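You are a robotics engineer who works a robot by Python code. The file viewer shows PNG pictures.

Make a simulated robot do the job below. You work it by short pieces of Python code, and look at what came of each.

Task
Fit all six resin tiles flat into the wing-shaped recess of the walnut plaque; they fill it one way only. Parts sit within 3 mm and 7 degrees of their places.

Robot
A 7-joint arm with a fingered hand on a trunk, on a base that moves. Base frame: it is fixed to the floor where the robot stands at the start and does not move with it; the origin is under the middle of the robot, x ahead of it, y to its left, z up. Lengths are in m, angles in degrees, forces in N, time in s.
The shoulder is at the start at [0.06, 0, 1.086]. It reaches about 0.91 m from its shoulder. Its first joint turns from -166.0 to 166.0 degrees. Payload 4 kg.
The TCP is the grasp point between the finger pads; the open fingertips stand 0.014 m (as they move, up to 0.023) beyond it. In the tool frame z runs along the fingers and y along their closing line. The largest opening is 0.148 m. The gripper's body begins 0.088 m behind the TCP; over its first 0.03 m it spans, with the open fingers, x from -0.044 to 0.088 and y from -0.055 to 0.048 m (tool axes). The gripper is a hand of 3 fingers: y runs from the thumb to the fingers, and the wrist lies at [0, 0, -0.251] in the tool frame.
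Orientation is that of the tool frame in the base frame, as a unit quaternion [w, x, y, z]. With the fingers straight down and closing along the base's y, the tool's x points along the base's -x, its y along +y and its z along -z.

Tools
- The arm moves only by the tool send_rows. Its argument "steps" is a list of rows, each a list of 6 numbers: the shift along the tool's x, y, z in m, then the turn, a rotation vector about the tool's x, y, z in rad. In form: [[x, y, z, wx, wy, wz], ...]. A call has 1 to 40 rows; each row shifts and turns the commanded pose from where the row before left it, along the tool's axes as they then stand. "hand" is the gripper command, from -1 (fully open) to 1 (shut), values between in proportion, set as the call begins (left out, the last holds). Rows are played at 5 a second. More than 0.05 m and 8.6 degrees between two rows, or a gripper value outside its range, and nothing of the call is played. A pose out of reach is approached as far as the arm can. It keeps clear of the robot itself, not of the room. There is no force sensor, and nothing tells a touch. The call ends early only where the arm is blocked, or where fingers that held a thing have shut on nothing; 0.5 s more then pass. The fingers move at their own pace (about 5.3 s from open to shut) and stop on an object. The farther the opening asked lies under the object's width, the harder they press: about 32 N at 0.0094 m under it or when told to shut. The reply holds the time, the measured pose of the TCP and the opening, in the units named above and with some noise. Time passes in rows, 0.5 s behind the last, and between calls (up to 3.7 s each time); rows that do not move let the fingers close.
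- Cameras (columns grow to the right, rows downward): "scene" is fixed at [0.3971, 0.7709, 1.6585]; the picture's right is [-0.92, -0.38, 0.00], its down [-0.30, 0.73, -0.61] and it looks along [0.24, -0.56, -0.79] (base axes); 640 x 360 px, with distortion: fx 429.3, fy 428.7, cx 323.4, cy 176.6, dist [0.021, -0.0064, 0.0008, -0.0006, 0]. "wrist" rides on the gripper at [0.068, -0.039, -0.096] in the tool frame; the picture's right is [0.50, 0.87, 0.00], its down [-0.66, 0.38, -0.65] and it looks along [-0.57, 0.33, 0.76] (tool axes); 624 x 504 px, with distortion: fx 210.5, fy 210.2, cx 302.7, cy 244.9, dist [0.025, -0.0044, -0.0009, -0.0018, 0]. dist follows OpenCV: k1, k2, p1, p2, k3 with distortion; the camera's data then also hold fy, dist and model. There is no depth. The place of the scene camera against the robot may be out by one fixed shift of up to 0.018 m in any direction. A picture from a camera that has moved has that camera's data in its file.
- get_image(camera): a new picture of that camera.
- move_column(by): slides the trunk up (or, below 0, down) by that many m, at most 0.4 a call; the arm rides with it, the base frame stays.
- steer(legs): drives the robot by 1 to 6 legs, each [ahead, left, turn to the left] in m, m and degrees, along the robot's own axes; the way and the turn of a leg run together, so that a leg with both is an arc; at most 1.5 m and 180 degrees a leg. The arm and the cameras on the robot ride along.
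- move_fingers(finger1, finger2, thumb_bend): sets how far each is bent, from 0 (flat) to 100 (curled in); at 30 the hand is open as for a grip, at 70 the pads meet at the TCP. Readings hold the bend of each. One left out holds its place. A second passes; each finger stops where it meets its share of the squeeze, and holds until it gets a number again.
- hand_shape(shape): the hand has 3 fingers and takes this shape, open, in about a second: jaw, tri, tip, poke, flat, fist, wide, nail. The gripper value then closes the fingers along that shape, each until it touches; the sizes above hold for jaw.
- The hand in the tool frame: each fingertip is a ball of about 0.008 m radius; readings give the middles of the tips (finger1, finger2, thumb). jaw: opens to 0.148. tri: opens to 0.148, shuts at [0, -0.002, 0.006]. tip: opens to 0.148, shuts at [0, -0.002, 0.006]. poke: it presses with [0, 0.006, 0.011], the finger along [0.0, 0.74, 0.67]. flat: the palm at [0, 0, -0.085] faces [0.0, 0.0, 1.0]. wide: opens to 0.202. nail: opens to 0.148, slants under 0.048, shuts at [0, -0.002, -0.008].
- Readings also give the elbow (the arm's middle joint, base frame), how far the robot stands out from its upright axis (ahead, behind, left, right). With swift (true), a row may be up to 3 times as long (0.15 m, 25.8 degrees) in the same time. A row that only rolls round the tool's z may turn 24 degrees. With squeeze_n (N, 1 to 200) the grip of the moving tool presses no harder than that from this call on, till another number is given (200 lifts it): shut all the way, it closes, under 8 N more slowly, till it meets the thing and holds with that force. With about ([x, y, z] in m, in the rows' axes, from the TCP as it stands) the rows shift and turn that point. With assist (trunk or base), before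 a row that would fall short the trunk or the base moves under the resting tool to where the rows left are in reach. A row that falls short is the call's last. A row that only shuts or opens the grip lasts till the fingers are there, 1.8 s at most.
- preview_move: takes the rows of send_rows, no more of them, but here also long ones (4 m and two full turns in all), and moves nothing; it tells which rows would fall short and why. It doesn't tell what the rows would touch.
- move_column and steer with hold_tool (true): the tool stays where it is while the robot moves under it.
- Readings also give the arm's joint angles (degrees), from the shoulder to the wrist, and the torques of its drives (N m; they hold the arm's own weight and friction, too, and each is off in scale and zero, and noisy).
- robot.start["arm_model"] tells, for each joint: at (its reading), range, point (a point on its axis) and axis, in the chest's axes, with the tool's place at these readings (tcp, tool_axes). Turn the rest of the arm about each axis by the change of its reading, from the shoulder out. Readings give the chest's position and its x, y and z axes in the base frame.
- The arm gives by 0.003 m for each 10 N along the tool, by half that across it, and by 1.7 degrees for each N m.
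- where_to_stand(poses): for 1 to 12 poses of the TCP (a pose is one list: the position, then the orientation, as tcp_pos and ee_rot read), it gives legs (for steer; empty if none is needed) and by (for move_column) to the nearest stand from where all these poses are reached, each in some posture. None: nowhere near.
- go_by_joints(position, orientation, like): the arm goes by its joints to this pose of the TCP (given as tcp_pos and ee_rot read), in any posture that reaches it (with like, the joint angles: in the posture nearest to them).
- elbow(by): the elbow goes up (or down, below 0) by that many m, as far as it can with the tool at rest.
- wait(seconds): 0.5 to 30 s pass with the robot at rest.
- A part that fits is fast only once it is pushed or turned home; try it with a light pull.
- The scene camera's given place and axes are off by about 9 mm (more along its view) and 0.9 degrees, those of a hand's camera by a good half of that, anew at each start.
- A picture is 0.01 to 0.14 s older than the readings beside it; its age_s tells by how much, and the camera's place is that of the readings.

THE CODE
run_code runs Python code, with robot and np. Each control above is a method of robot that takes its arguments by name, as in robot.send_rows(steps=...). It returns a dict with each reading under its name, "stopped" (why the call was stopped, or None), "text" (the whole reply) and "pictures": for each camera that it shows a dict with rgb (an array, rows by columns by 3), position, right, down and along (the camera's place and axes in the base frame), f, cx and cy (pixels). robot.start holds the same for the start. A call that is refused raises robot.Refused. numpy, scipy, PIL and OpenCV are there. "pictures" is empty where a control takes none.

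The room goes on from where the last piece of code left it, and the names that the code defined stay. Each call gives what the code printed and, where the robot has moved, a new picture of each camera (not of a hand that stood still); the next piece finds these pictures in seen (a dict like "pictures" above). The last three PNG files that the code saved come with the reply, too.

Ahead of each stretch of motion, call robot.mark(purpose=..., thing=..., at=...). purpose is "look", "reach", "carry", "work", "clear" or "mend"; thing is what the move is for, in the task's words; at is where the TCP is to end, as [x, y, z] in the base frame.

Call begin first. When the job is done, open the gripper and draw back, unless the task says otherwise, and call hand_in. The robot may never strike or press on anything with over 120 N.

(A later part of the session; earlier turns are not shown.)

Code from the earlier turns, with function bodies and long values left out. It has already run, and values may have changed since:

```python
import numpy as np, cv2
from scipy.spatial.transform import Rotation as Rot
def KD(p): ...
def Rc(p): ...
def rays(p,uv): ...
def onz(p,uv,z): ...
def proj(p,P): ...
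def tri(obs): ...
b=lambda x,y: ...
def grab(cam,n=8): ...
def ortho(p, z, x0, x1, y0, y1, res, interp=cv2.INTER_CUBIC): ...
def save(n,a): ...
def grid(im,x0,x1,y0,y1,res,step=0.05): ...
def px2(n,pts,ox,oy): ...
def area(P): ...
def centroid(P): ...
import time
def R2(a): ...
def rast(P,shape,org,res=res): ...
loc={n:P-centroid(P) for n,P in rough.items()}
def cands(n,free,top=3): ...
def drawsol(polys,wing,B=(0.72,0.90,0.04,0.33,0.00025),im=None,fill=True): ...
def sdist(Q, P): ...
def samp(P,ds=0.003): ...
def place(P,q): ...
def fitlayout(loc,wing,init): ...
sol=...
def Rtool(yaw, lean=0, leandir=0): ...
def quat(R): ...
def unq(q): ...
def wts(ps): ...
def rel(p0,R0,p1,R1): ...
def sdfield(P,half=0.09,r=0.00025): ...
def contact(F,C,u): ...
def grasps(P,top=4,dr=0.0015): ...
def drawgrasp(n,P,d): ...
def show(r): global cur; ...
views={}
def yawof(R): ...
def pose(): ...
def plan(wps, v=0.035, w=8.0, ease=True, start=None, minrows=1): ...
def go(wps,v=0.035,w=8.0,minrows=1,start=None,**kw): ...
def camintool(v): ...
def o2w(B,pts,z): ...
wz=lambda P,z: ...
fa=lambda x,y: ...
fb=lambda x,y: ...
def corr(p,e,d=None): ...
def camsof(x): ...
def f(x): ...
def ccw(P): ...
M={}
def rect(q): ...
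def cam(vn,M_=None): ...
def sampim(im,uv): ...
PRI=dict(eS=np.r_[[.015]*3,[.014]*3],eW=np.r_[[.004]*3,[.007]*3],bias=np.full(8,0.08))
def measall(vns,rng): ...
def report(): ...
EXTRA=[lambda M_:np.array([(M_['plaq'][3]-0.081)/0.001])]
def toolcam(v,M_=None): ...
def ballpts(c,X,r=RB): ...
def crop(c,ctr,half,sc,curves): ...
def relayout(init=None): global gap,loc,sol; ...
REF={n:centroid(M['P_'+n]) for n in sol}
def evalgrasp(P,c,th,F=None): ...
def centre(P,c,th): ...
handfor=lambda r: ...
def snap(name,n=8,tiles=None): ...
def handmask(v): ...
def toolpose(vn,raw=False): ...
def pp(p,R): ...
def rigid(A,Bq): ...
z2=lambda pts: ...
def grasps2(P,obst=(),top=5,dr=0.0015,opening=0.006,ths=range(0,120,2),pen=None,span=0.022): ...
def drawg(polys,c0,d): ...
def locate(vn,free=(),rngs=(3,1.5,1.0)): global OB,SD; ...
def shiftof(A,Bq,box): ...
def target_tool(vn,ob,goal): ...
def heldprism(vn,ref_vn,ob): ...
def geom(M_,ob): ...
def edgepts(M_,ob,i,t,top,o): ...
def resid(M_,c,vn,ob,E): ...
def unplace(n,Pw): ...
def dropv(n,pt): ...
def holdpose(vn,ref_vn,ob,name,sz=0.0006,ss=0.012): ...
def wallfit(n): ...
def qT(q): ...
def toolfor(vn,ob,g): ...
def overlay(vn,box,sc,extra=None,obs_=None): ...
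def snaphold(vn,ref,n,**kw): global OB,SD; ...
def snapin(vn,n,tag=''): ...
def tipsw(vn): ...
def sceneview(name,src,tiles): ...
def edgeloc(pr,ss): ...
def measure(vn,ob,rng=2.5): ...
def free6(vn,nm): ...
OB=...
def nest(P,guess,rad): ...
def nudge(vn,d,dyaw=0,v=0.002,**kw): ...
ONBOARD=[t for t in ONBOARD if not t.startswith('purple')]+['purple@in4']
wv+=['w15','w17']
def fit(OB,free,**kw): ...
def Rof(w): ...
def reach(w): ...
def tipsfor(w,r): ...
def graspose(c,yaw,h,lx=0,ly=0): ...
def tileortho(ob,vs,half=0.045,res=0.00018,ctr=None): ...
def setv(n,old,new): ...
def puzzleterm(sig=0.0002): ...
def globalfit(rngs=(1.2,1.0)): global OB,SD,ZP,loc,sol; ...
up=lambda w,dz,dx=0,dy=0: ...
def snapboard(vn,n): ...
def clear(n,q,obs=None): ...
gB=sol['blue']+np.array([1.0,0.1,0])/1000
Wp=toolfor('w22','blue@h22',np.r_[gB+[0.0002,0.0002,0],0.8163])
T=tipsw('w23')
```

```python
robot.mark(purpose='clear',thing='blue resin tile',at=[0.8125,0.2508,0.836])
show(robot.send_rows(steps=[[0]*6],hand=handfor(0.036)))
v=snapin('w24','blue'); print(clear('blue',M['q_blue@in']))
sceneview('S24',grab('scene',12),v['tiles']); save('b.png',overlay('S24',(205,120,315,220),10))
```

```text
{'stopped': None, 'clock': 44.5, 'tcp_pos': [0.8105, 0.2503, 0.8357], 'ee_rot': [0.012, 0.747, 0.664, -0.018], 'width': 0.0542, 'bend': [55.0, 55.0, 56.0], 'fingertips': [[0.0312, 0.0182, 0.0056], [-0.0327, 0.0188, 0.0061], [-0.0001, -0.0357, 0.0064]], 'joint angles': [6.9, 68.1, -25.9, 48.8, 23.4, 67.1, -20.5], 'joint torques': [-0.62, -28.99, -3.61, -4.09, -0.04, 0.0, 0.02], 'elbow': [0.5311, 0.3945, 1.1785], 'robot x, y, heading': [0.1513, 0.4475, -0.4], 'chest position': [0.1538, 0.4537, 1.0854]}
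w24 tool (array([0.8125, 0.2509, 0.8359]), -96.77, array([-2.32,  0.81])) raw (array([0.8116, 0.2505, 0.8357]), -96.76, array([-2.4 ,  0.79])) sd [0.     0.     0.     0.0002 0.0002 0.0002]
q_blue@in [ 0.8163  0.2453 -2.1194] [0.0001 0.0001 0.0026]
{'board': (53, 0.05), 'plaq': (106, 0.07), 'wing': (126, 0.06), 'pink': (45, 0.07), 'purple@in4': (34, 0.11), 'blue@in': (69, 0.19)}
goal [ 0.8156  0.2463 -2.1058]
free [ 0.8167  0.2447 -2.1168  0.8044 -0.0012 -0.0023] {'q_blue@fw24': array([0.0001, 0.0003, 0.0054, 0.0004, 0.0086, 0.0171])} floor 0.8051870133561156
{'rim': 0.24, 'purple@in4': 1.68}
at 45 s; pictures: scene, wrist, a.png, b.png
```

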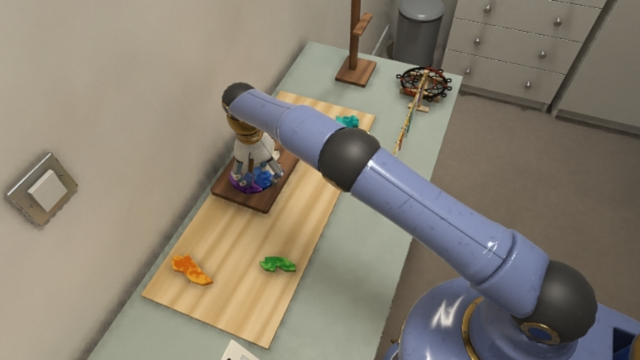

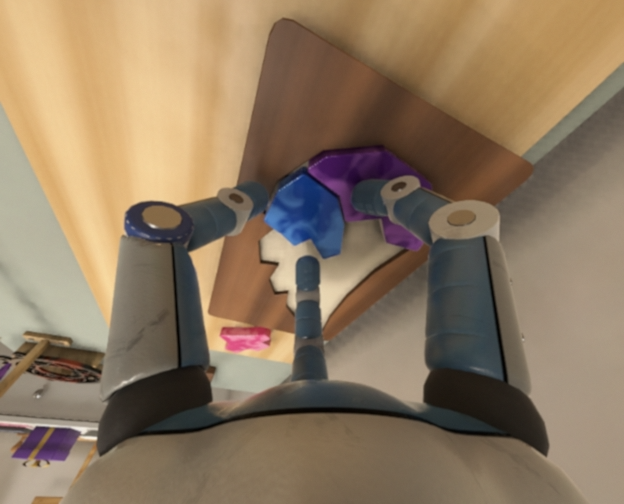

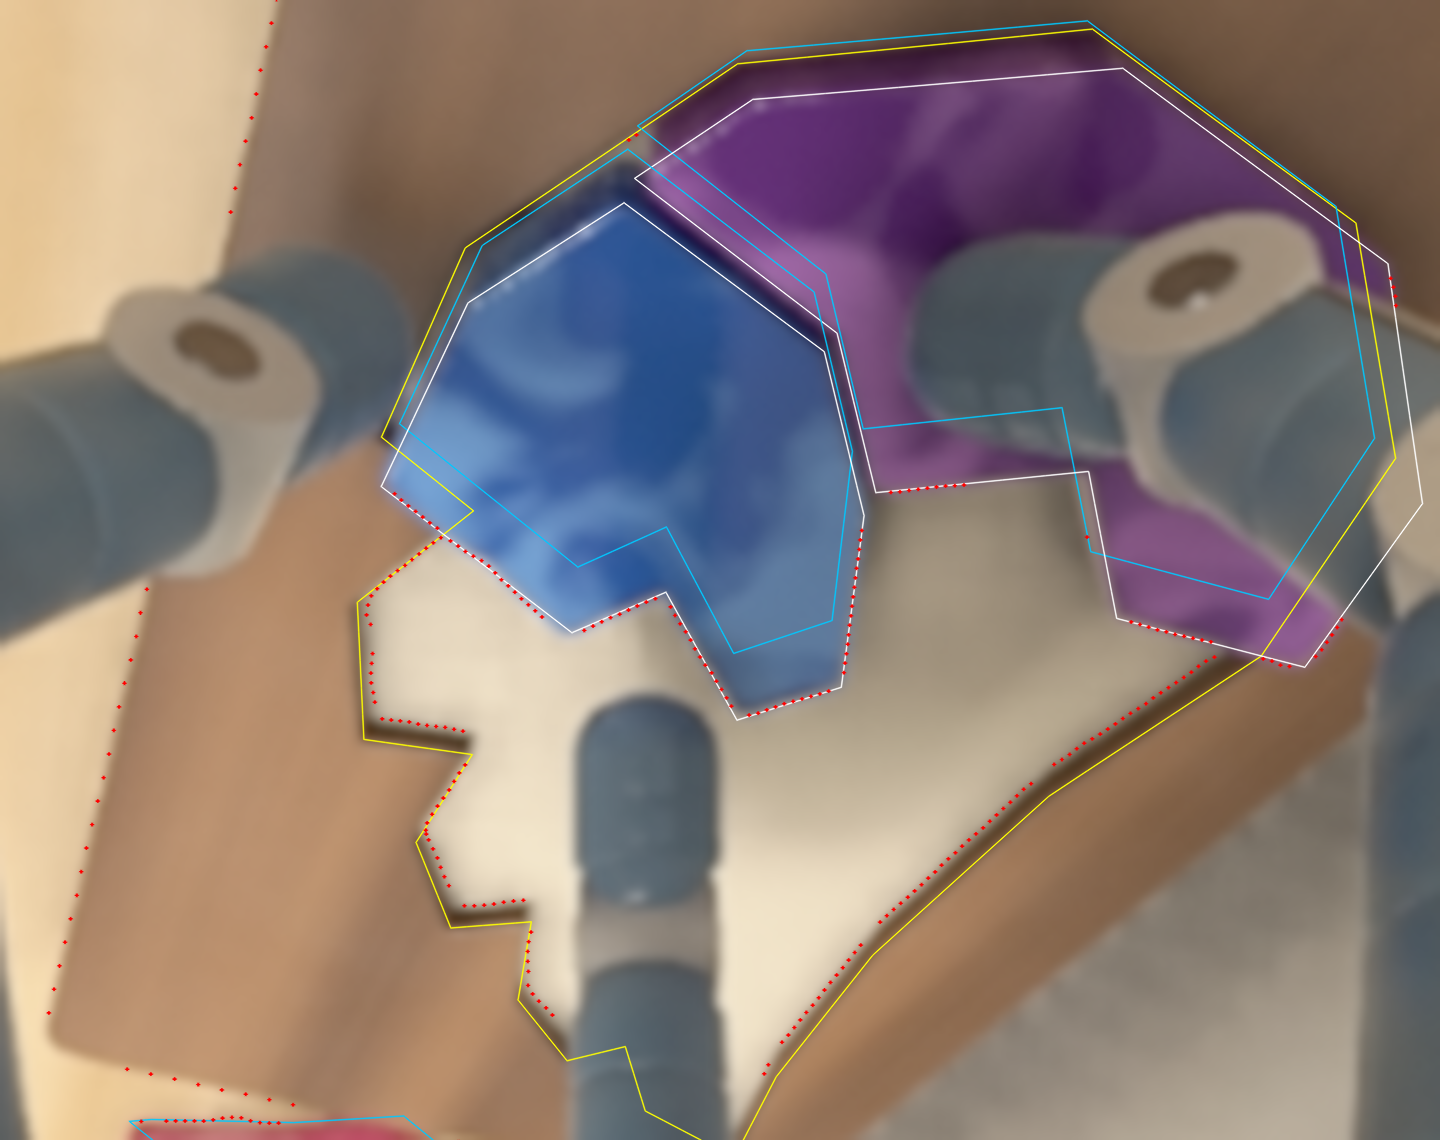

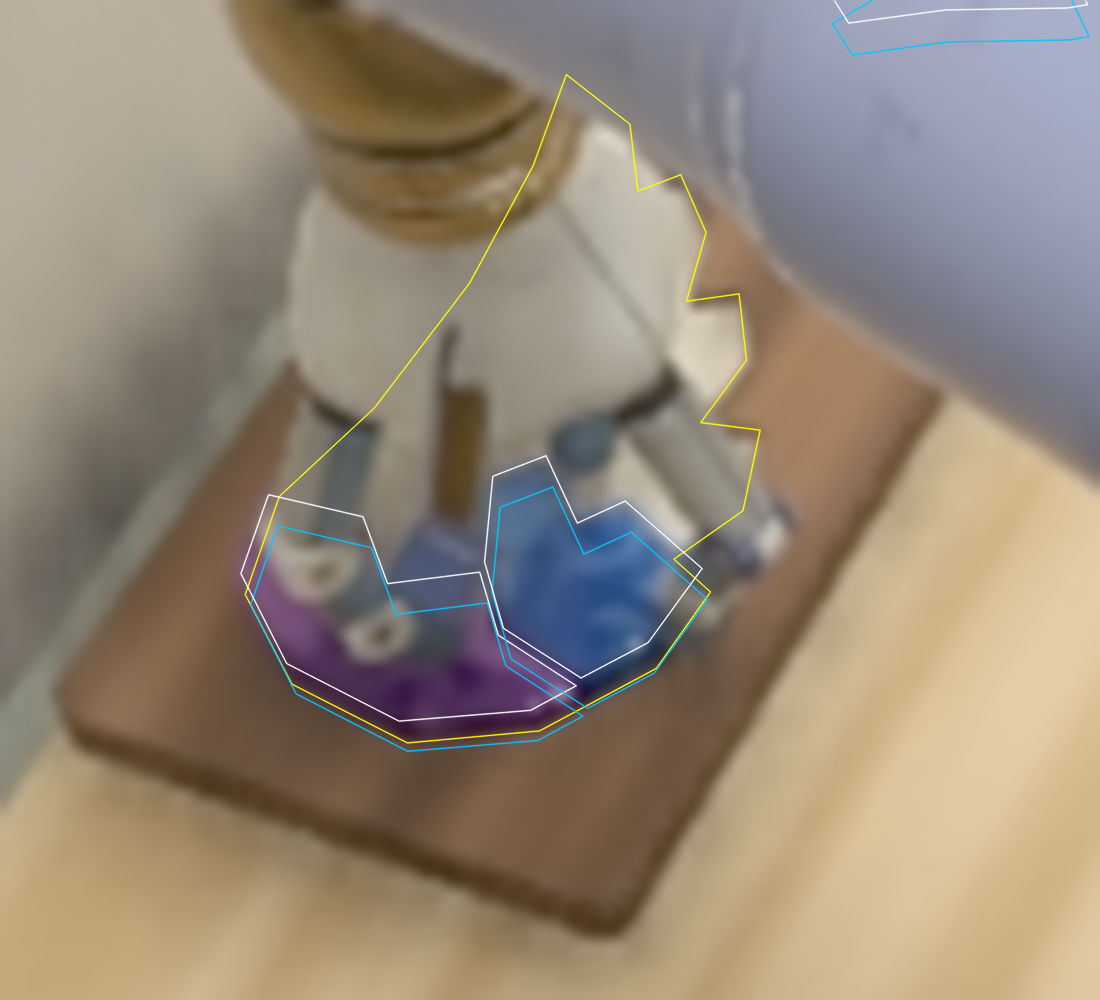

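```python
M['zin']=np.array([-0.0005]); PRI['zin']=np.array([0.001])
def geom(M_,ob):
    z0,hp,dr,t=M_['h'][:4]
    if ob=='board': return rect(M_['board']),z0-M_['hb'][0],z0
    if ob=='plaq': return rect(M_['plaq']),z0+M_['pf'][0],z0+hp
    if ob=='wing': return M_['wing'],z0+hp-dr,z0+hp
    if '@' in ob:
        n=ob.split('@')[0]; q=M_['q_'+ob]; z=q[3] if len(q)>3 else (z0+hp-dr+M_['h'][4] if '@in' in ob else z0+M_['h'][5])
        return place(M_['P_'+n]-REF[n],q),z,z+t
    return M_['P_'+ob],z0+M_['h'][5],z0+M_['h'][5]+t
M.pop('zin'); M['h']=np.r_[M['h'],-0.0005,0]; EXTRA.append(lambda M_:M_['h'][4:]/0.001)
ONBOARD.append('blue@in'); wv+=['w19','w20','w22','w23','w24']; globalfit(); print(M['q_blue@in'],M['q_purple@in4'],clear('blue',M['q_blue@in']),clear('purple',M['q_purple@in4'])); free6('w24','blue@in')
from scipy.optimize import minimize
def snug(n,ang,m=0.1):
    u=np.array([np.cos(np.radians(ang)),np.sin(np.radians(ang))]); Q=np.vstack([loc[n],samp(loc[n],0.006)]); Os=[geom(M,t)[0] for t in ONBOARD if '@in' in t and not t.startswith(n)]
    qq=lambda x:sol[n]+x*[.001,.001,.03]
    def con(x):
        X=place(Q,qq(x)); P=place(loc[n],qq(x)); return np.concatenate([-sdist(X,M['wing']),sdist(M['wing'],P)]+[np.r_[sdist(X,O),sdist(O,P)] for O in Os])*1000-m
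    return qq(minimize(lambda x:-x[:2]@u+0.3*x[2]**2,np.zeros(3),constraints=dict(type='ineq',fun=con),method='SLSQP').x)
gS=snug('blue',125); print('snug',gS,clear('blue',gS))
n0=nest(geom(M,'blue@in')[0],(0.822,0.231),0.0098); n1=nest(place(loc['blue'],gS),(0.822,0.231),0.0073); print(n0,n1)
```

```text
[ 0.7898  0.0201  0.0045  0.0128 -0.0001  0.0005] [-0.0029  0.0064 -0.0016  0.0062 -0.0057 -0.0003] gaps [0.7317 1.1278] {'purple': array([ 0.8515,  0.2781, -0.1475]), 'pink': array([ 0.8712,  0.2243, -2.1989]), 'orange': array([0.8754, 0.144 , 2.0676]), 'blue': array([ 0.8158,  0.2462, -2.1081]), 'green': array([0.8392, 0.1491, 1.9341]), 'teal': array([ 0.8206,  0.2015, -0.72  ])}
[ 0.8164  0.2452 -2.1205] [ 0.8523  0.2783 -0.154 ] {'rim': 0.13, 'purple@in4': 2.02} {'rim': 0.12, 'blue@in': 2.02}
free blue@in [ 0.8166  0.2446 -2.1202  0.8047 -0.0032 -0.0135] [0.0002 0.0003 0.0054 0.0003 0.0082 0.0158] floor 0.8054
snug [ 0.8156  0.2478 -2.1129] {'rim': 0.1, 'purple@in4': 0.1}
[0.8238 0.2168] [0.8228 0.2231]
at 45 s; pictures: none, as the robot has not moved
```

```python
u2=np.array([0.5,-0.866]); t0=n0-0.057*u2; t1=n1-0.057*u2+[0,-0.0006]
robot.mark(purpose='work',thing='blue resin tile',at=[float(t1[0]),float(t1[1]),0.8265])
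p,R=toolpose('w24')
r1=plan([[t0[0],t0[1],0.837,-90]],v=0.004,w=1.5,start=(p,R),minrows=8); 
r2=plan([[t0[0],t0[1],0.8268,-90],[t1[0],t1[1],0.8265,-90]],v=0.003,start=(np.r_[t0,0.837],Rtool(-90)))
print(len(r1),len(r2)); show(robot.send_rows(steps=r1+r2,hand=handfor(0.057)))
v=snapin('w25','blue','2'); print(clear('blue',M['q_blue@in2']),gS); T=tipsw('w25'); print(T,sdist(T[:,:2],geom(M,'blue@in2')[0]))
```

```text
8 7
{'stopped': None, 'clock': 48.0, 'tcp_pos': [0.7919, 0.2739, 0.828], 'ee_rot': [-0.001, 0.709, 0.705, 0.0], 'width': 0.0976, 'bend': [43.0, 44.0, 45.0], 'fingertips': [[0.0488, 0.0282, 0.006], [-0.0484, 0.0275, 0.0062], [0.0001, -0.0557, 0.0061]], 'joint angles': [5.8, 63.2, -22.9, 60.1, 23.4, 60.9, -28.7], 'joint torques': [-0.49, -27.14, -3.22, -4.27, 0.01, 0.08, 0.04], 'elbow': [0.5237, 0.4042, 1.2055], 'robot x, y, heading': [0.1513, 0.4475, -0.4], 'chest position': [0.1538, 0.4537, 1.0853]}
w25 tool (array([0.7939, 0.2721, 0.8273]), -90.31, array([0.07, 0.1 ])) raw (array([0.7938, 0.272 , 0.8281]), -90.33, array([0.05, 0.08])) sd [0.0001 0.0001 0.     0.0002 0.0003 0.0003]
q_blue@in2 [ 0.8155  0.2472 -2.1321] [0.0001 0.0001 0.0037]
{'board': (59, 0.04), 'plaq': (69, 0.05), 'wing': (110, 0.05), 'pink': (35, 0.05), 'purple@in4': (64, 0.14), 'blue@in2': (39, 0.08)}
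goal [ 0.8158  0.2462 -2.1081]
free [ 0.8134  0.2496 -2.1278  0.8074  0.0138 -0.0146] {'q_blue@fw25': array([0.0013, 0.0015, 0.0089, 0.0014, 0.016 , 0.0222])} floor 0.8054247140180729
{'rim': 0.2, 'purple@in4': 0.53} [ 0.8156  0.2478 -2.1129]
[[0.8224 0.3207 0.8213]
 [0.8212 0.2235 0.821 ]
 [0.7382 0.2725 0.8213]] [0.049  0.0058 0.0505]
at 48 s; pictures: scene, wrist, a.png
```

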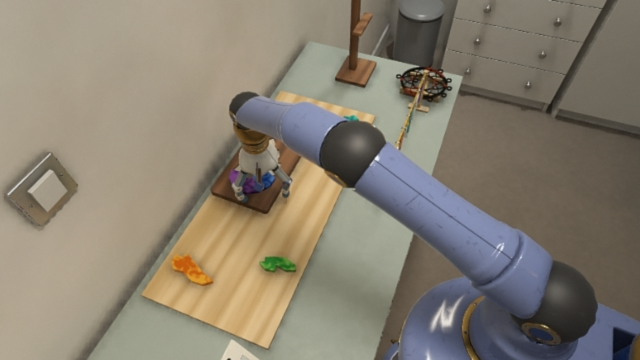

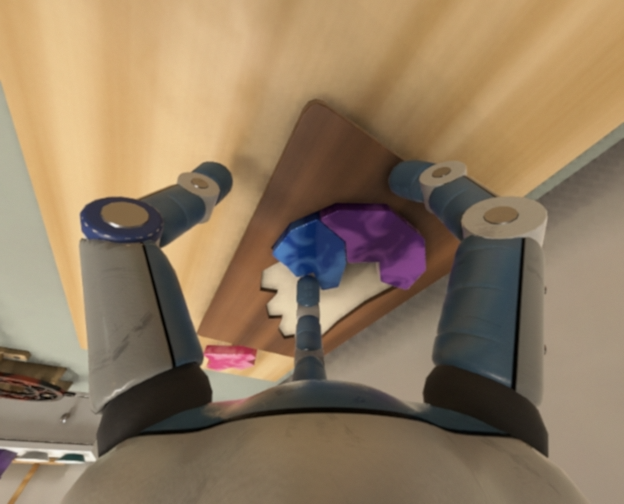

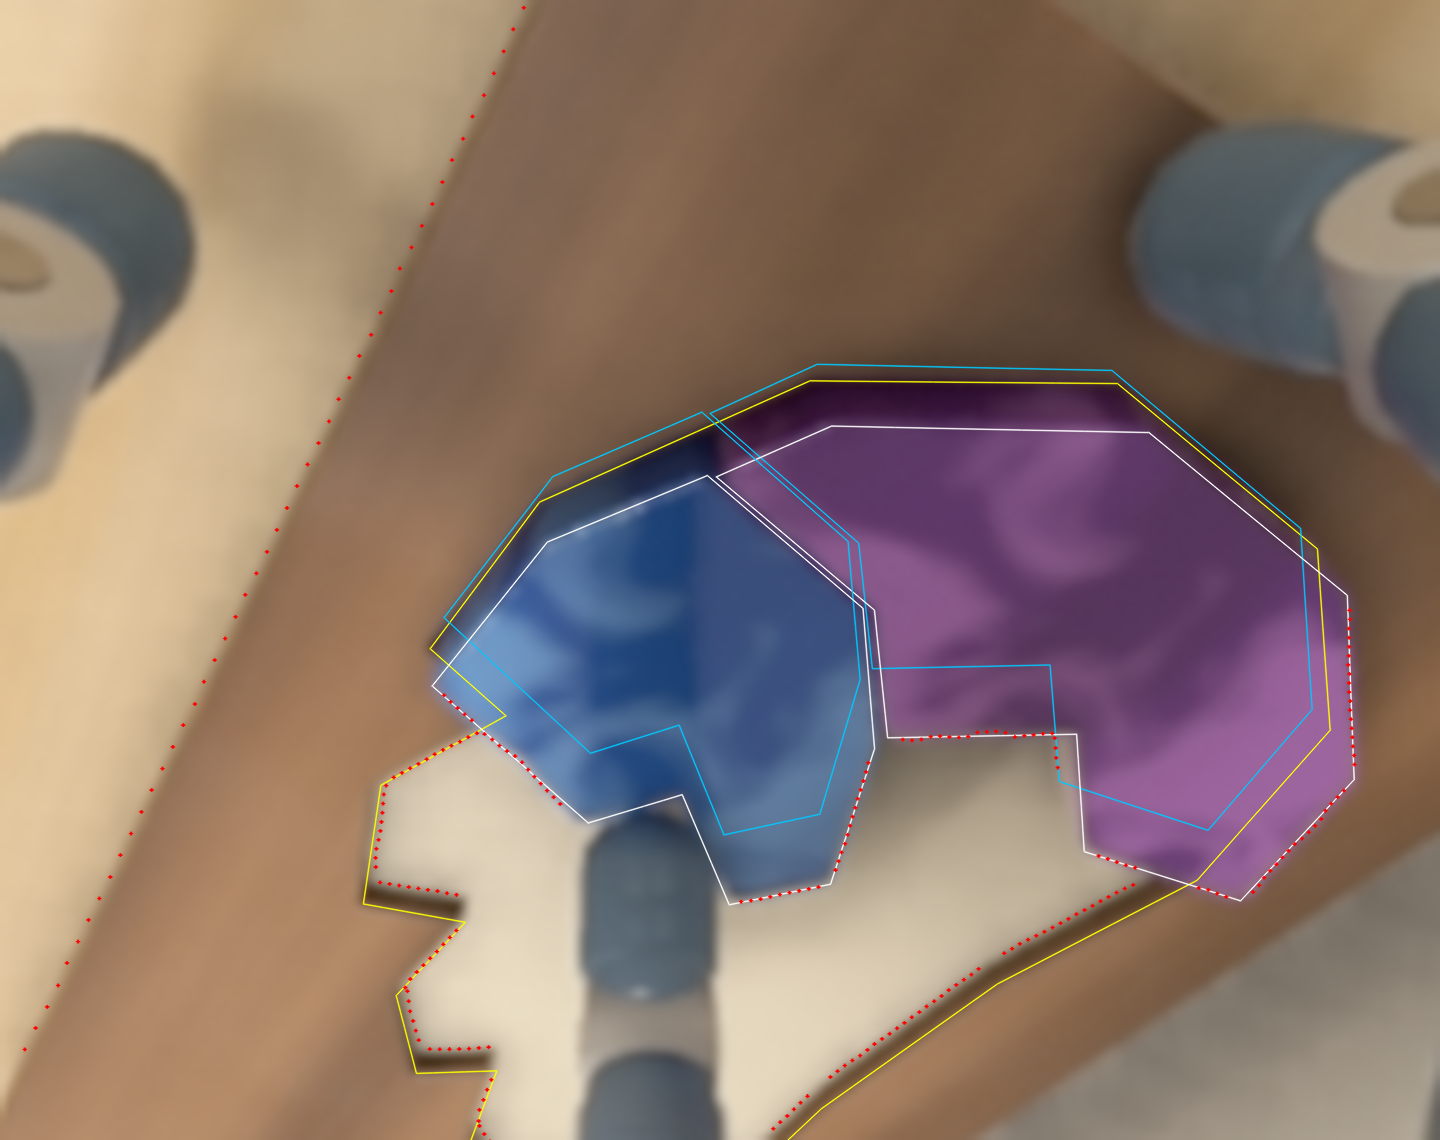

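```python
ONBOARD=[('blue@in2' if t=='blue@in' else t) for t in ONBOARD]
n='orange'; G=grasps2(M['P_'+n],span=0.03); G2=grasps2(M['P_'+n],dr=0.012,span=0.03); G3=grasps2(M['P_'+n],dr=0.025,span=0.03)
for d in G+G2+G3: print(d['th'],'place',place((d['c']-REF[n])[None],sol[n])[0],round((d['th']+np.degrees(sol[n][2]))%120))
save('a.png',np.vstack([np.hstack([drawg({n:M['P_'+n]},centroid(M['P_'+n]),d) for d in g_]) for g_ in(G,G2,G3)]))
for th in(76,80,84,88): print(th,centre(M['P_orange'],np.array([0.862,0.513]),th))
```

```text
29 110 [0.8787 0.5144] [27.3 28.5 27.9] [-11.  10.   9.] [11. 10.  9.]
41 2 [0.8787 0.5154] [27.6 28.  28.9] [ -3. -23.  -2.] [ 3. 26.  2.]
45 98 [0.8787 0.5124] [28.7 28.7 29.1] [ 1. 29.  0.] [ 1. 29. 13.]
53 38 [0.8207 0.5324] [24.1 25.1 24.5] [ 31. -28. -31.] [31. 28. 31.]
56 84 [0.8627 0.5124] [27.2 25.8 27.4] [15. 43. 24.] [15. 43. 24.]
28 110 [0.8747 0.5114] [29.7 23.9 31.9] [-11.  10.   9.] [11. 10.  9.]
39 2 [0.8767 0.5194] [29.7 23.4 31.4] [ -2. -23.  -2.] [ 7. 23.  2.]
42 98 [0.8707 0.5144] [25.5 27.2 37.1] [  1.  29. -10.] [ 1. 29. 23.]
45 16 [0.8527 0.5264] [40.2 33.4 28.2] [ 30. -43.  -9.] [30. 43.  9.]
47 86 [0.8547 0.5164] [24.6 25.8 36.3] [-17.  41.  22.] [17. 41. 22.]
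28 110 [0.8747 0.5114] [29.7 23.9 31.9] [-11.  10.   9.] [11. 10.  9.]
37 10 [0.8507 0.5224] [48.4 35.4 23.4] [ 36. -37.  -3.] [36. 37.  3.]
37 98 [0.8497 0.5104] [35.3 13.7 37.9] [-29.  29.  10.] [29. 29. 10.]
42 38 [0.8427 0.5264] [21.6 46.3 27.9] [ 31. -28. -31.] [31. 28. 31.]
44 86 [0.8507 0.5194] [23.1 27.4 41.2] [-17.  41.  22.] [17. 41. 22.]
110 place [0.8692 0.1738] 108
2 place [0.8683 0.1733] 0
98 place [0.871  0.1748] 96
38 place [0.881  0.1143] 36
84 place [0.8786 0.1607] 82
110 place [0.8738 0.1717] 108
2 place [0.8658 0.1697] 0
98 place [0.873  0.1668] 96
16 place [0.8711 0.1452] 14
86 place [0.8789 0.1518] 84
110 place [0.8738 0.1717] 108
10 place [0.8755 0.1454] 8
98 place [0.8866 0.1502] 96
38 place [0.8758 0.1365] 36
86 place [0.8782 0.1468] 84
76 (array([0.8628, 0.5118]), array([0.0292, 0.0292, 0.0292]), array([22.5554, 51.197 , 32.0594]))
80 (array([0.8631, 0.5124]), array([0.0279, 0.0279, 0.0279]), array([18.5554, 47.197 , 28.0594]))
84 (array([0.8633, 0.5129]), array([0.0268, 0.0268, 0.0268]), array([14.5554, 43.197 , 24.0594]))
88 (array([0.8694, 0.5125]), array([0.0277, 0.0277, 0.0277]), array([ 10.5554,  39.197 , -59.2877]))
at 48 s; pictures: a.png
```

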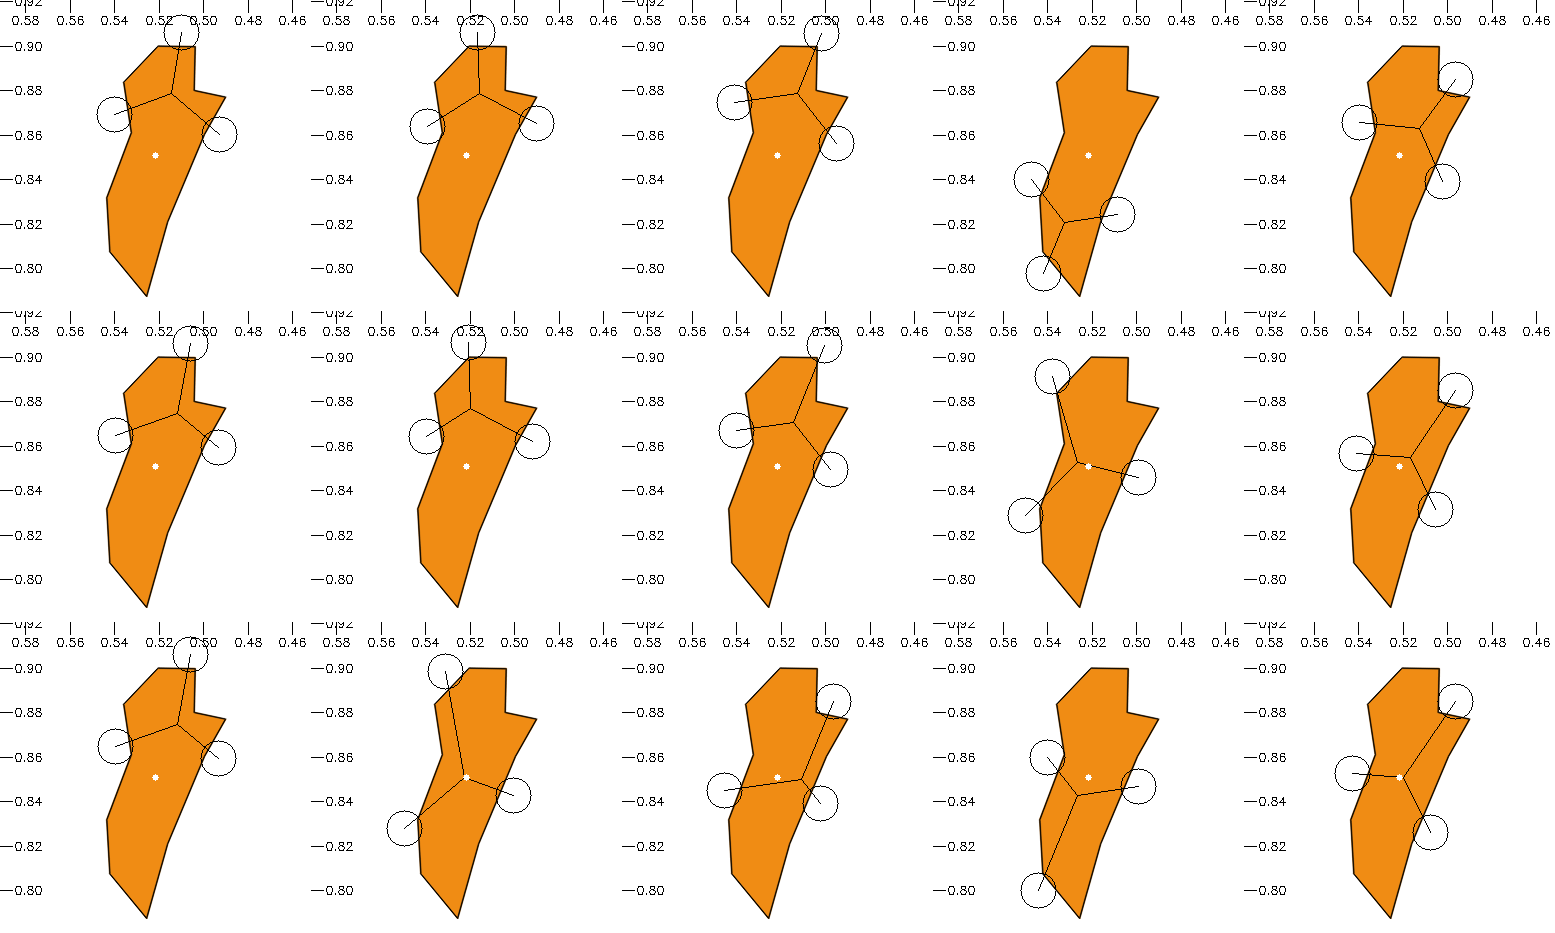

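```python
RB=0.0085
for th in(78,80,81,82,83,84): print(th,centre(M['P_orange'],np.array([0.862,0.513]),th))
gc,gr,al=centre(M['P_orange'],np.array([0.862,0.513]),82)
Wg=graspose(gc,-68,0.0024); print(Wg,reach(Wg))
p,R=toolpose('w25')
robot.mark(purpose='reach',thing='orange resin tile',at=Wg[:3])
go([[p[0]+0.001,p[1]-0.002,0.834,-90],[p[0]+0.002,p[1]+0.004,0.852,-90],[0.84,0.44,0.86,-74],up(Wg,0.022)],v=0.03,start=(p,R),hand=handfor(0.035))
v=snapboard('w26','orange')
```

```text
78 (array([0.8627, 0.5117]), array([0.0313, 0.0313, 0.0313]), array([20.5554, 49.197 , 30.0594]))
80 (array([0.8628, 0.512 ]), array([0.0306, 0.0306, 0.0306]), array([18.5554, 47.197 , 28.0594]))
81 (array([0.8629, 0.5122]), array([0.0303, 0.0303, 0.0303]), array([17.5554, 46.197 , 27.0594]))
82 (array([0.863 , 0.5123]), array([0.03, 0.03, 0.03]), array([16.5554, 45.197 , 26.0594]))
83 (array([0.863 , 0.5124]), array([0.0297, 0.0297, 0.0297]), array([15.5554, 44.197 , 25.0594]))
84 (array([0.8631, 0.5126]), array([0.0295, 0.0295, 0.0295]), array([14.5554, 43.197 , 24.0594]))
[0.8629711080378839, 0.5122995172378176, 0.8074, -68, 0, 0] 0.6524
11 rows
{'stopped': None, 'clock': 50.7, 'tcp_pos': [0.8606, 0.5148, 0.8294], 'ee_rot': [-0.001, 0.559, 0.829, -0.004], 'width': 0.0524, 'bend': [56.0, 55.0, 56.0], 'fingertips': [[0.0304, 0.0167, 0.0066], [-0.0297, 0.0174, 0.0058], [-0.0007, -0.0354, 0.0061]], 'joint angles': [-11.5, 74.7, -19.4, 33.9, 19.3, 73.5, -22.0], 'joint torques': [-0.33, -30.56, -1.91, -4.29, 0.08, -0.03, -0.03], 'elbow': [0.5434, 0.5057, 1.1409], 'robot x, y, heading': [0.1513, 0.4475, -0.4], 'chest position': [0.1539, 0.4538, 1.0857]}
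w26 tool (array([0.8617, 0.515 , 0.8297]), -68.03, array([-0.32,  0.4 ])) raw (array([0.8627, 0.5161, 0.8303]), -68.06, array([-0.28,  0.34])) sd [0.0002 0.0002 0.0001 0.0002 0.0008 0.0004]
q_orange@b26 [ 0.8496  0.5237 -0.0009] [0.0001 0.0002 0.0008]
{'board': (28, 0.08), 'plaq': (20, 0.06), 'wing': (38, 0.06), 'green': (24, 0.05), 'pink': (24, 0.13), 'blue@in2': (32, 0.15), 'orange@b26': (232, 0.18)}
was [0.8495 0.5232]
[[0.8658 0.5494 0.8229]
 [0.889  0.494  0.8238]
 [0.8291 0.5011 0.8239]] [0.0155 0.0106 0.0113]
at 51 s; pictures: scene, wrist, a.png
```

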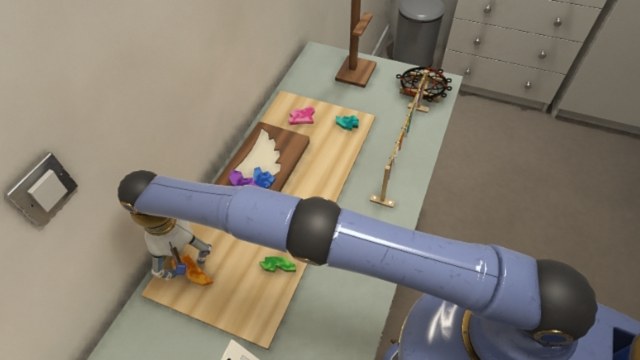

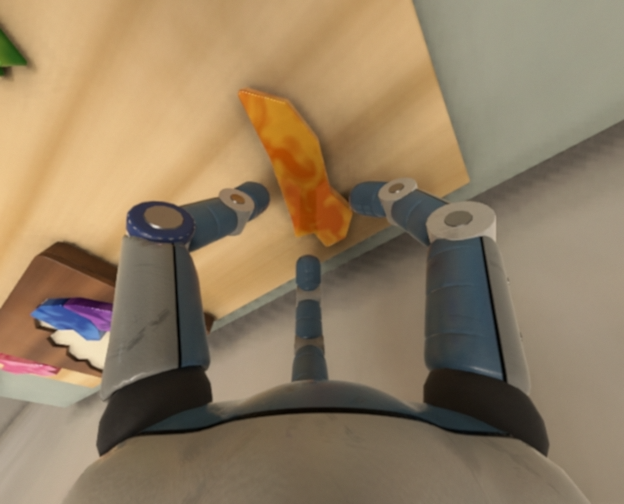

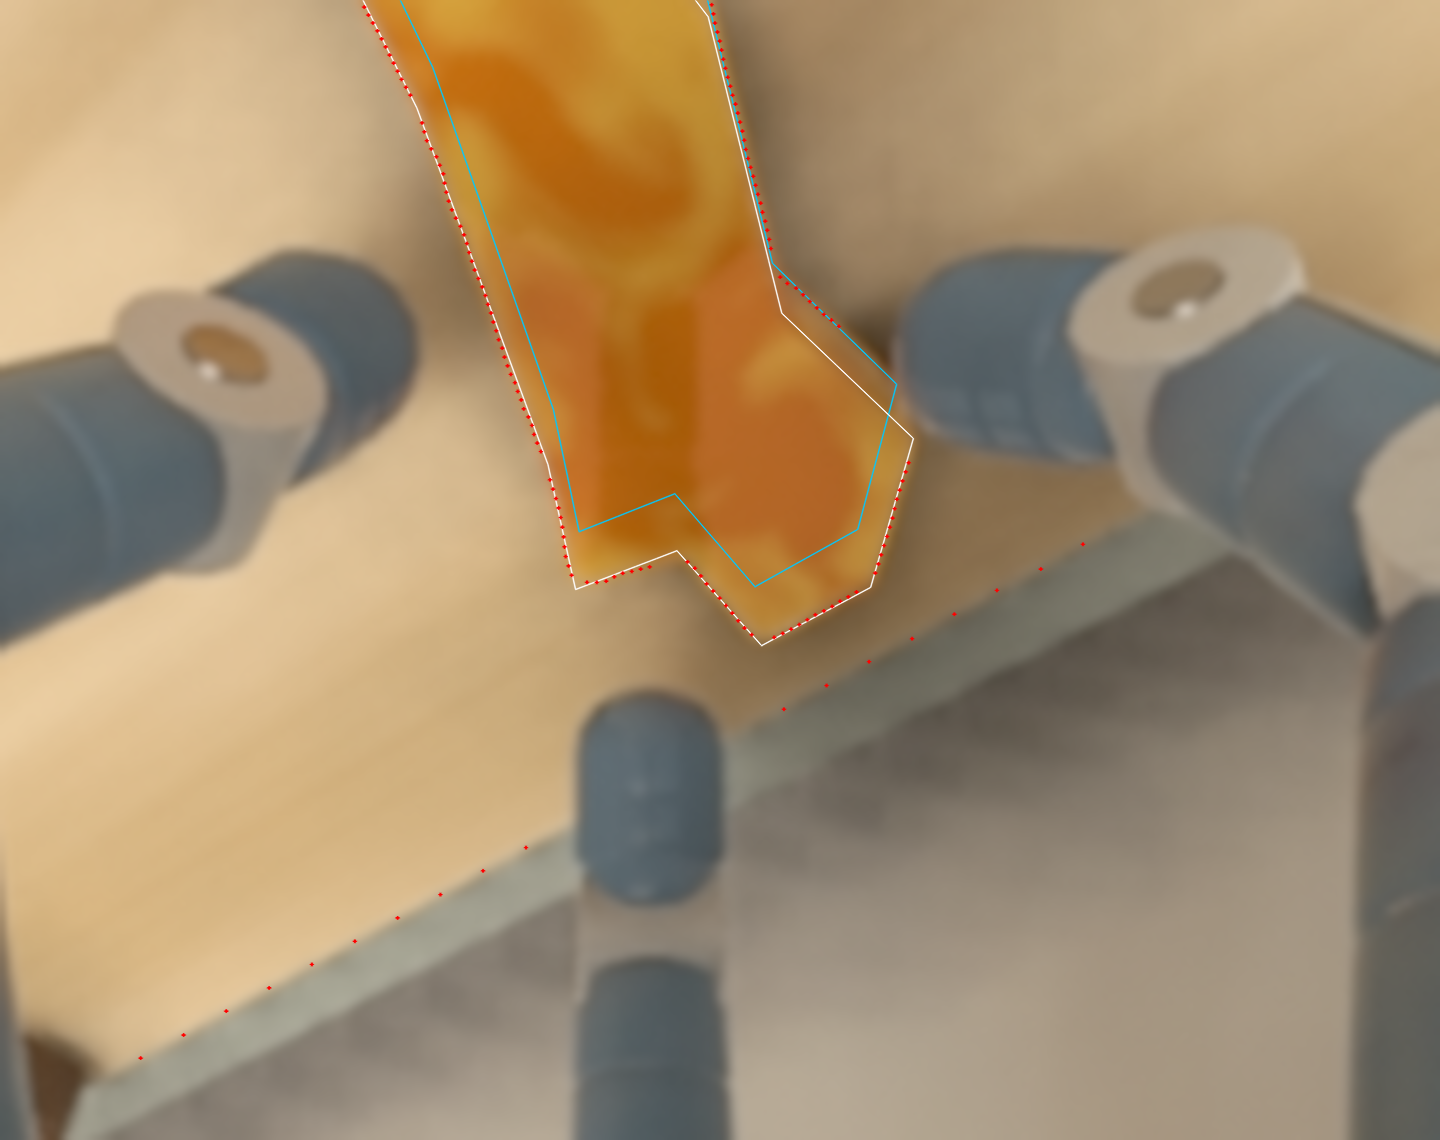

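```python
def cmdpose(n=24):
    rg=np.random.default_rng(0); D=rg.uniform(-0.12,0.12,(n,3)); D[:,2]=-np.abs(D[:,2]); Y=[]
    for d in D:
        Y.append(np.mean(robot.preview_move(steps=[[float(x) for x in d]+[0,0,0]])['fingertips at the last pose, as now bent (base frame)'],0))
    Y=np.array(Y); X=D+np.mean(cur['fingertips'],0); R,_=Rot.align_vectors(Y-Y.mean(0),X-X.mean(0)); p=Y.mean(0)-R.apply(X.mean(0))
    print('cmd',pp(p,R),'rms',np.std(Y-R.apply(X)-p).round(5)); return p,R
t_=time.time(); CMD=cmdpose(); print(time.time()-t_)
views['w26']['tiles']=[('orange' if t.startswith('orange') else t) for t in views['w26']['tiles']]; wv+=['w25','w26']; globalfit(); print(pp(*toolpose('w26')))
for th in(80,82,84): print(th,centre(M['P_orange'],np.array([0.862,0.513]),th))
```

```text
cmd (array([0.8613, 0.5127, 0.8292]), -67.86, array([-0.02,  0.12])) rms 0.00015
6.4317381381988525
[ 0.7898  0.0202  0.0044  0.0127 -0.0002  0.0005] [-0.003   0.0064 -0.0016  0.0063 -0.0058 -0.0004] gaps [0.7137 1.1043] {'purple': array([ 0.8515,  0.278 , -0.1462]), 'pink': array([ 0.8712,  0.2244, -2.1971]), 'orange': array([0.8755, 0.1439, 2.0674]), 'blue': array([ 0.8158,  0.2463, -2.1081]), 'green': array([0.839 , 0.1494, 1.9327]), 'teal': array([ 0.8207,  0.2015, -0.7189])}
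(array([0.8619, 0.5145, 0.8295]), -68.06, array([-0.32,  0.33]))
80 (array([0.8629, 0.512 ]), array([0.0307, 0.0307, 0.0307]), array([18.7719, 46.864 , 23.1548]))
82 (array([0.8632, 0.5123]), array([0.0301, 0.0301, 0.0301]), array([16.7719, 44.864 , 21.1548]))
84 (array([0.8634, 0.5126]), array([0.0296, 0.0296, 0.0296]), array([14.7719, 42.864 , 19.1548]))
at 51 s; pictures: scene, wrist
```

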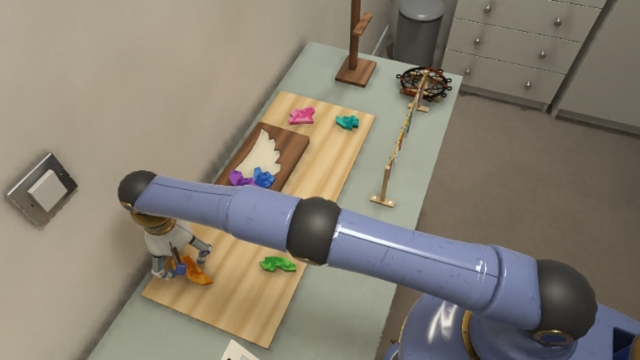

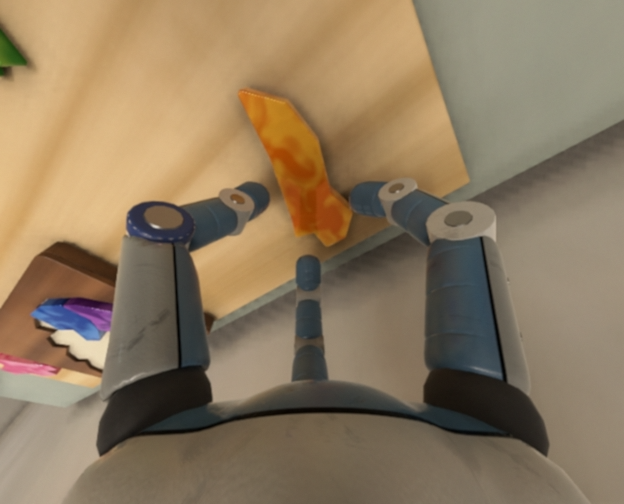

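```python
def send(rows,**kw):
    global CMD
    assert len(rows)<=40,len(rows)
    pv=robot.preview_move(steps=rows)
    if not pv['text'].startswith('every'): print('NOT MOVED',pv['text']); raise RuntimeError('reach')
    r=robot.send_rows(steps=rows,**kw); p,R=CMD
    for w in rows: p=p+R.apply(w[:3]); R=R*Rot.from_rotvec(w[3:])
    CMD=(p,R); print(len(rows),'rows; cmd',pp(*CMD)); show(r); return r
def go(wps,v=0.035,w=8.0,minrows=1,ref=None,k=1.0,**kw):
    st=CMD
    if ref:
        p,R=toolpose(ref); st=(CMD[0]+k*(p-CMD[0]),Rot.from_rotvec(k*(R*CMD[1].inv()).as_rotvec())*CMD[1])
    return send(plan(wps,v,w,minrows=minrows,start=st),**kw)
def nudge(vn,d,dyaw=0,v=0.002,**kw):
    p,R=CMD; y=yawof(R); t=np.degrees((R*Rtool(y).inv()).as_rotvec())
    return go([list(p+np.array(e)/1000)+[y+dyaw,t[0],t[1]] for e in np.reshape(d,(-1,3))],v=v,w=1.5,**kw)
gc,gr,al=centre(M['P_orange'],np.array([0.862,0.513]),83); Wg=graspose(gc,-67,0.0022)
go([up(Wg,0.013),Wg],v=0.007,ref='w26',k=0.4)
v=snapboard('w27','orange')
```

```text
5 rows; cmd (array([0.8631, 0.5118, 0.8071]), -66.92, array([ 0.12, -0.08]))
{'stopped': None, 'clock': 51.9, 'tcp_pos': [0.8637, 0.5118, 0.8051], 'ee_rot': [0.001, 0.553, 0.833, 0.0], 'width': 0.0524, 'bend': [56.0, 55.0, 56.0], 'fingertips': [[0.0304, 0.0167, 0.0066], [-0.0297, 0.0174, 0.0058], [-0.0007, -0.0354, 0.0061]], 'joint angles': [-10.9, 77.2, -18.8, 33.0, 19.3, 71.5, -23.2], 'joint torques': [-0.63, -30.62, -2.17, -4.27, 0.01, -0.03, 0.02], 'elbow': [0.5447, 0.5012, 1.1262], 'robot x, y, heading': [0.1513, 0.4475, -0.4], 'chest position': [0.1539, 0.4538, 1.0856]}
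w27 tool (array([0.8642, 0.5109, 0.8054]), -67.1, array([-0.1 , -0.06])) raw (array([0.8633, 0.5108, 0.8062]), -67.08, array([-0.1 , -0.03])) sd [0.0001 0.0001 0.0001 0.0002 0.0006 0.0004]
q_orange@b27 [ 0.8496  0.5231 -0.0032] [0.0001 0.     0.0007]
{'board': (54, 0.1), 'plaq': (12, 0.04), 'wing': (42, 0.08), 'pink': (13, 0.18), 'purple@in4': (9, 0.16), 'blue@in2': (27, 0.04), 'orange@b27': (255, 0.1)}
was [0.8495 0.5232]
[[0.8677 0.5454 0.7988]
 [0.8918 0.4903 0.7997]
 [0.8318 0.4965 0.7993]] [0.0118 0.0135 0.0141]
at 52 s; pictures: scene, wrist, a.png
```

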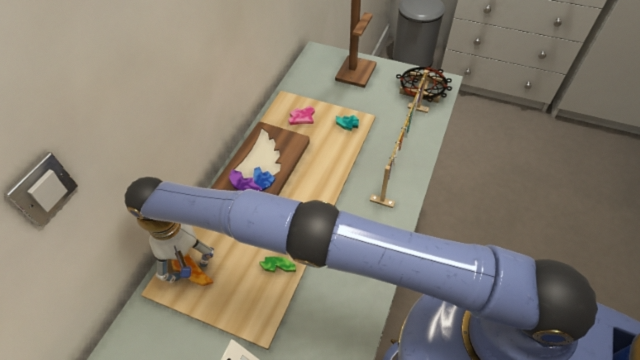

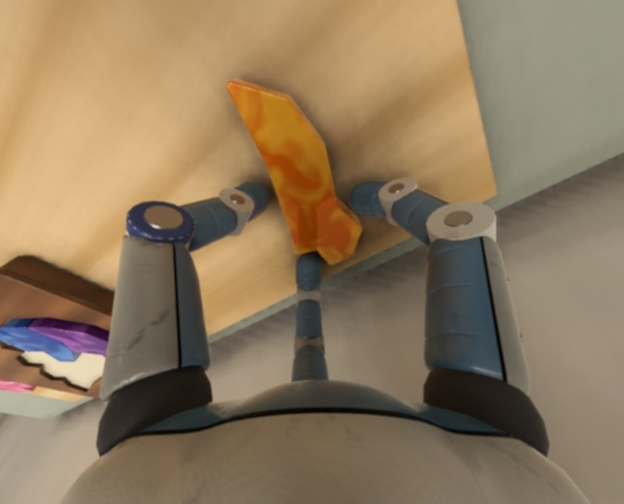

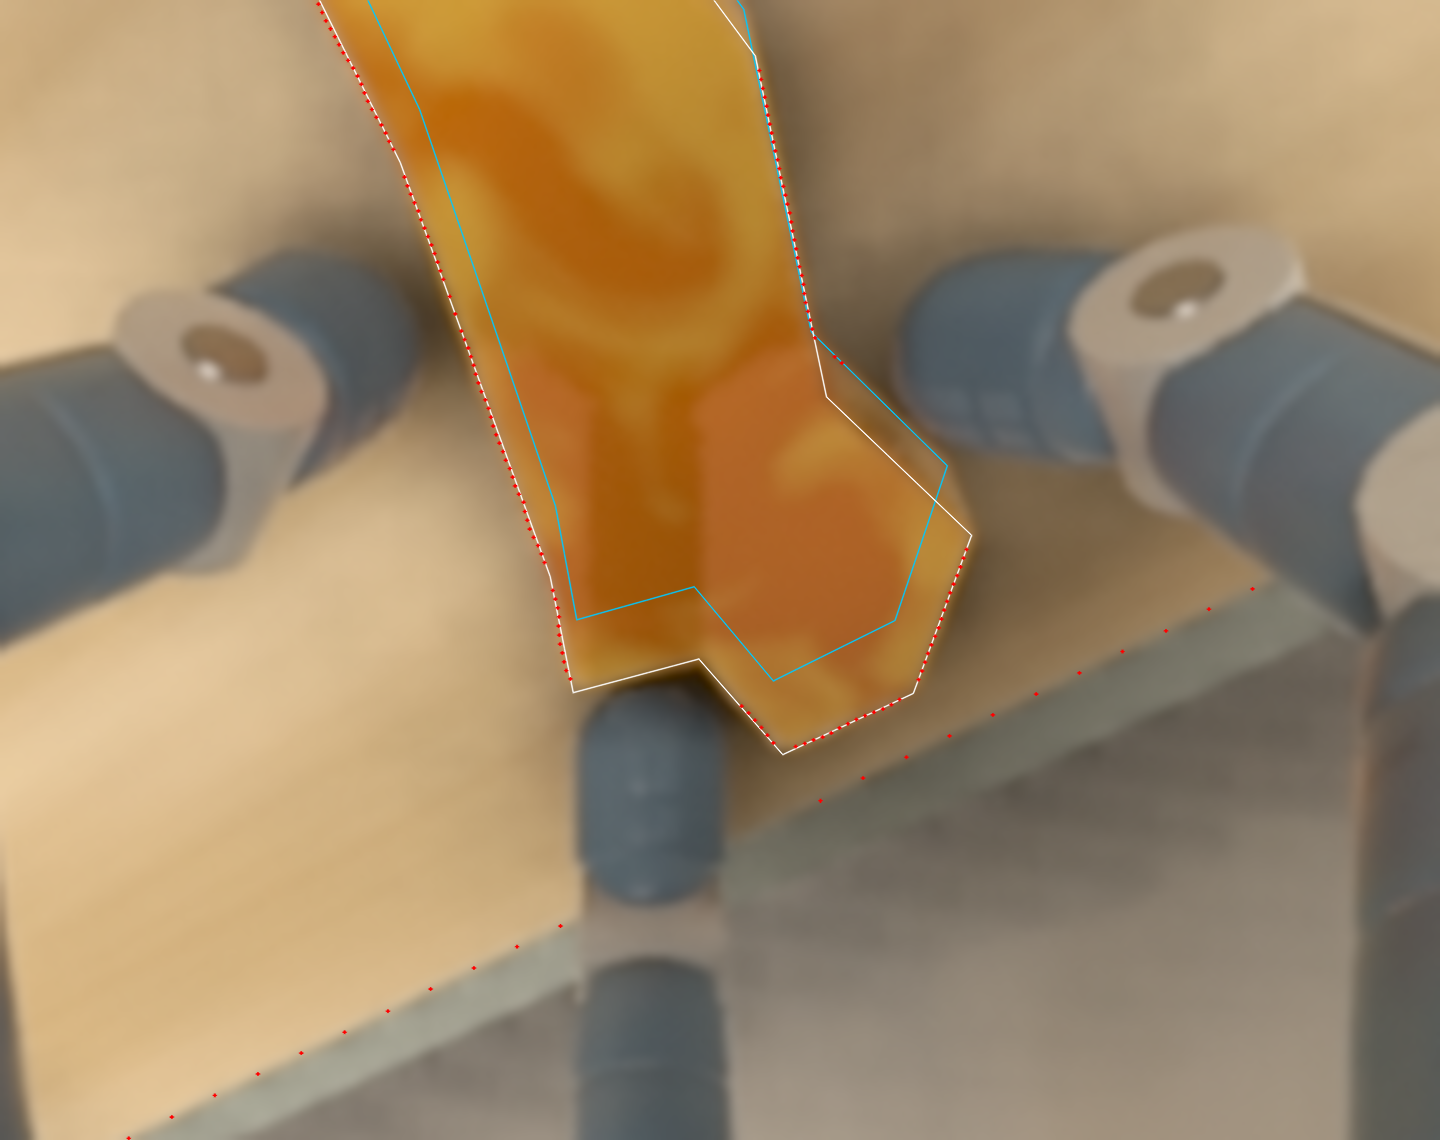

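```python
def closeon(d,**kw):
    return send([[float(x) for x in CMD[1].inv().apply(np.array(d)/1000)]+[0,0,0]]+[[0]*6]*3,hand=1,**kw)
closeon([-0.4,0.9,1.0],squeeze_n=6)
ONBOARD.remove('orange')
def tipinfo(vn):
    T=tipsw(vn); print(T,sdist(T[:,:2],geom(M,views[vn]['tiles'][-1])[0]))
v=snaphold('w28','w27','orange'); tipinfo('w28'); save('a.png',overlay('w28',(190,70,430,300),5,obs_=OB))
```

```text
4 rows; cmd (array([0.8627, 0.5127, 0.8081]), -66.92, array([ 0.12, -0.08]))
{'stopped': None, 'clock': 53.2, 'tcp_pos': [0.8627, 0.5111, 0.8058], 'ee_rot': [0.001, 0.553, 0.833, 0.0], 'width': 0.0358, 'bend': [60.0, 60.0, 61.0], 'fingertips': [[0.0226, 0.0138, 0.0064], [-0.0238, 0.0119, 0.0045], [0.0004, -0.0246, 0.0059]], 'joint angles': [-11.1, 76.6, -18.8, 34.3, 19.3, 70.9, -23.4], 'joint torques': [-0.61, -29.8, -2.39, -4.71, -0.01, 0.08, 0.06], 'elbow': [0.5449, 0.5016, 1.13], 'robot x, y, heading': [0.1513, 0.4475, -0.4], 'chest position': [0.1539, 0.4538, 1.0856]}
w28 tool (array([0.8629, 0.5128, 0.8065]), -67.06, array([-0.1 ,  0.06])) raw (array([0.8632, 0.5127, 0.8066]), -67.03, array([-0.13,  0.1 ])) sd [0.0003 0.0005 0.0002 0.0003 0.0009 0.0006]
q_orange@h28 [ 0.8508  0.5246 -0.1049  0.7909 -0.0128  0.0081] [0.0003 0.0006 0.0044 0.0004 0.0085 0.0088]
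{'board': (28, 0.06), 'plaq': (12, 0.08), 'wing': (43, 0.08), 'pink': (13, 0.23), 'purple@in4': (9, 0.15), 'blue@in2': (27, 0.09), 'orange@h28': (54, 0.05)}
pred [ 0.8483  0.525  -0.0026  0.7914 -0.0021  0.0001]
[[0.8667 0.539  0.8001]
 [0.8831 0.4955 0.802 ]
 [0.84   0.5036 0.8007]] [0.0061 0.0052 0.0062]
at 53 s; pictures: scene, wrist, a.png
```

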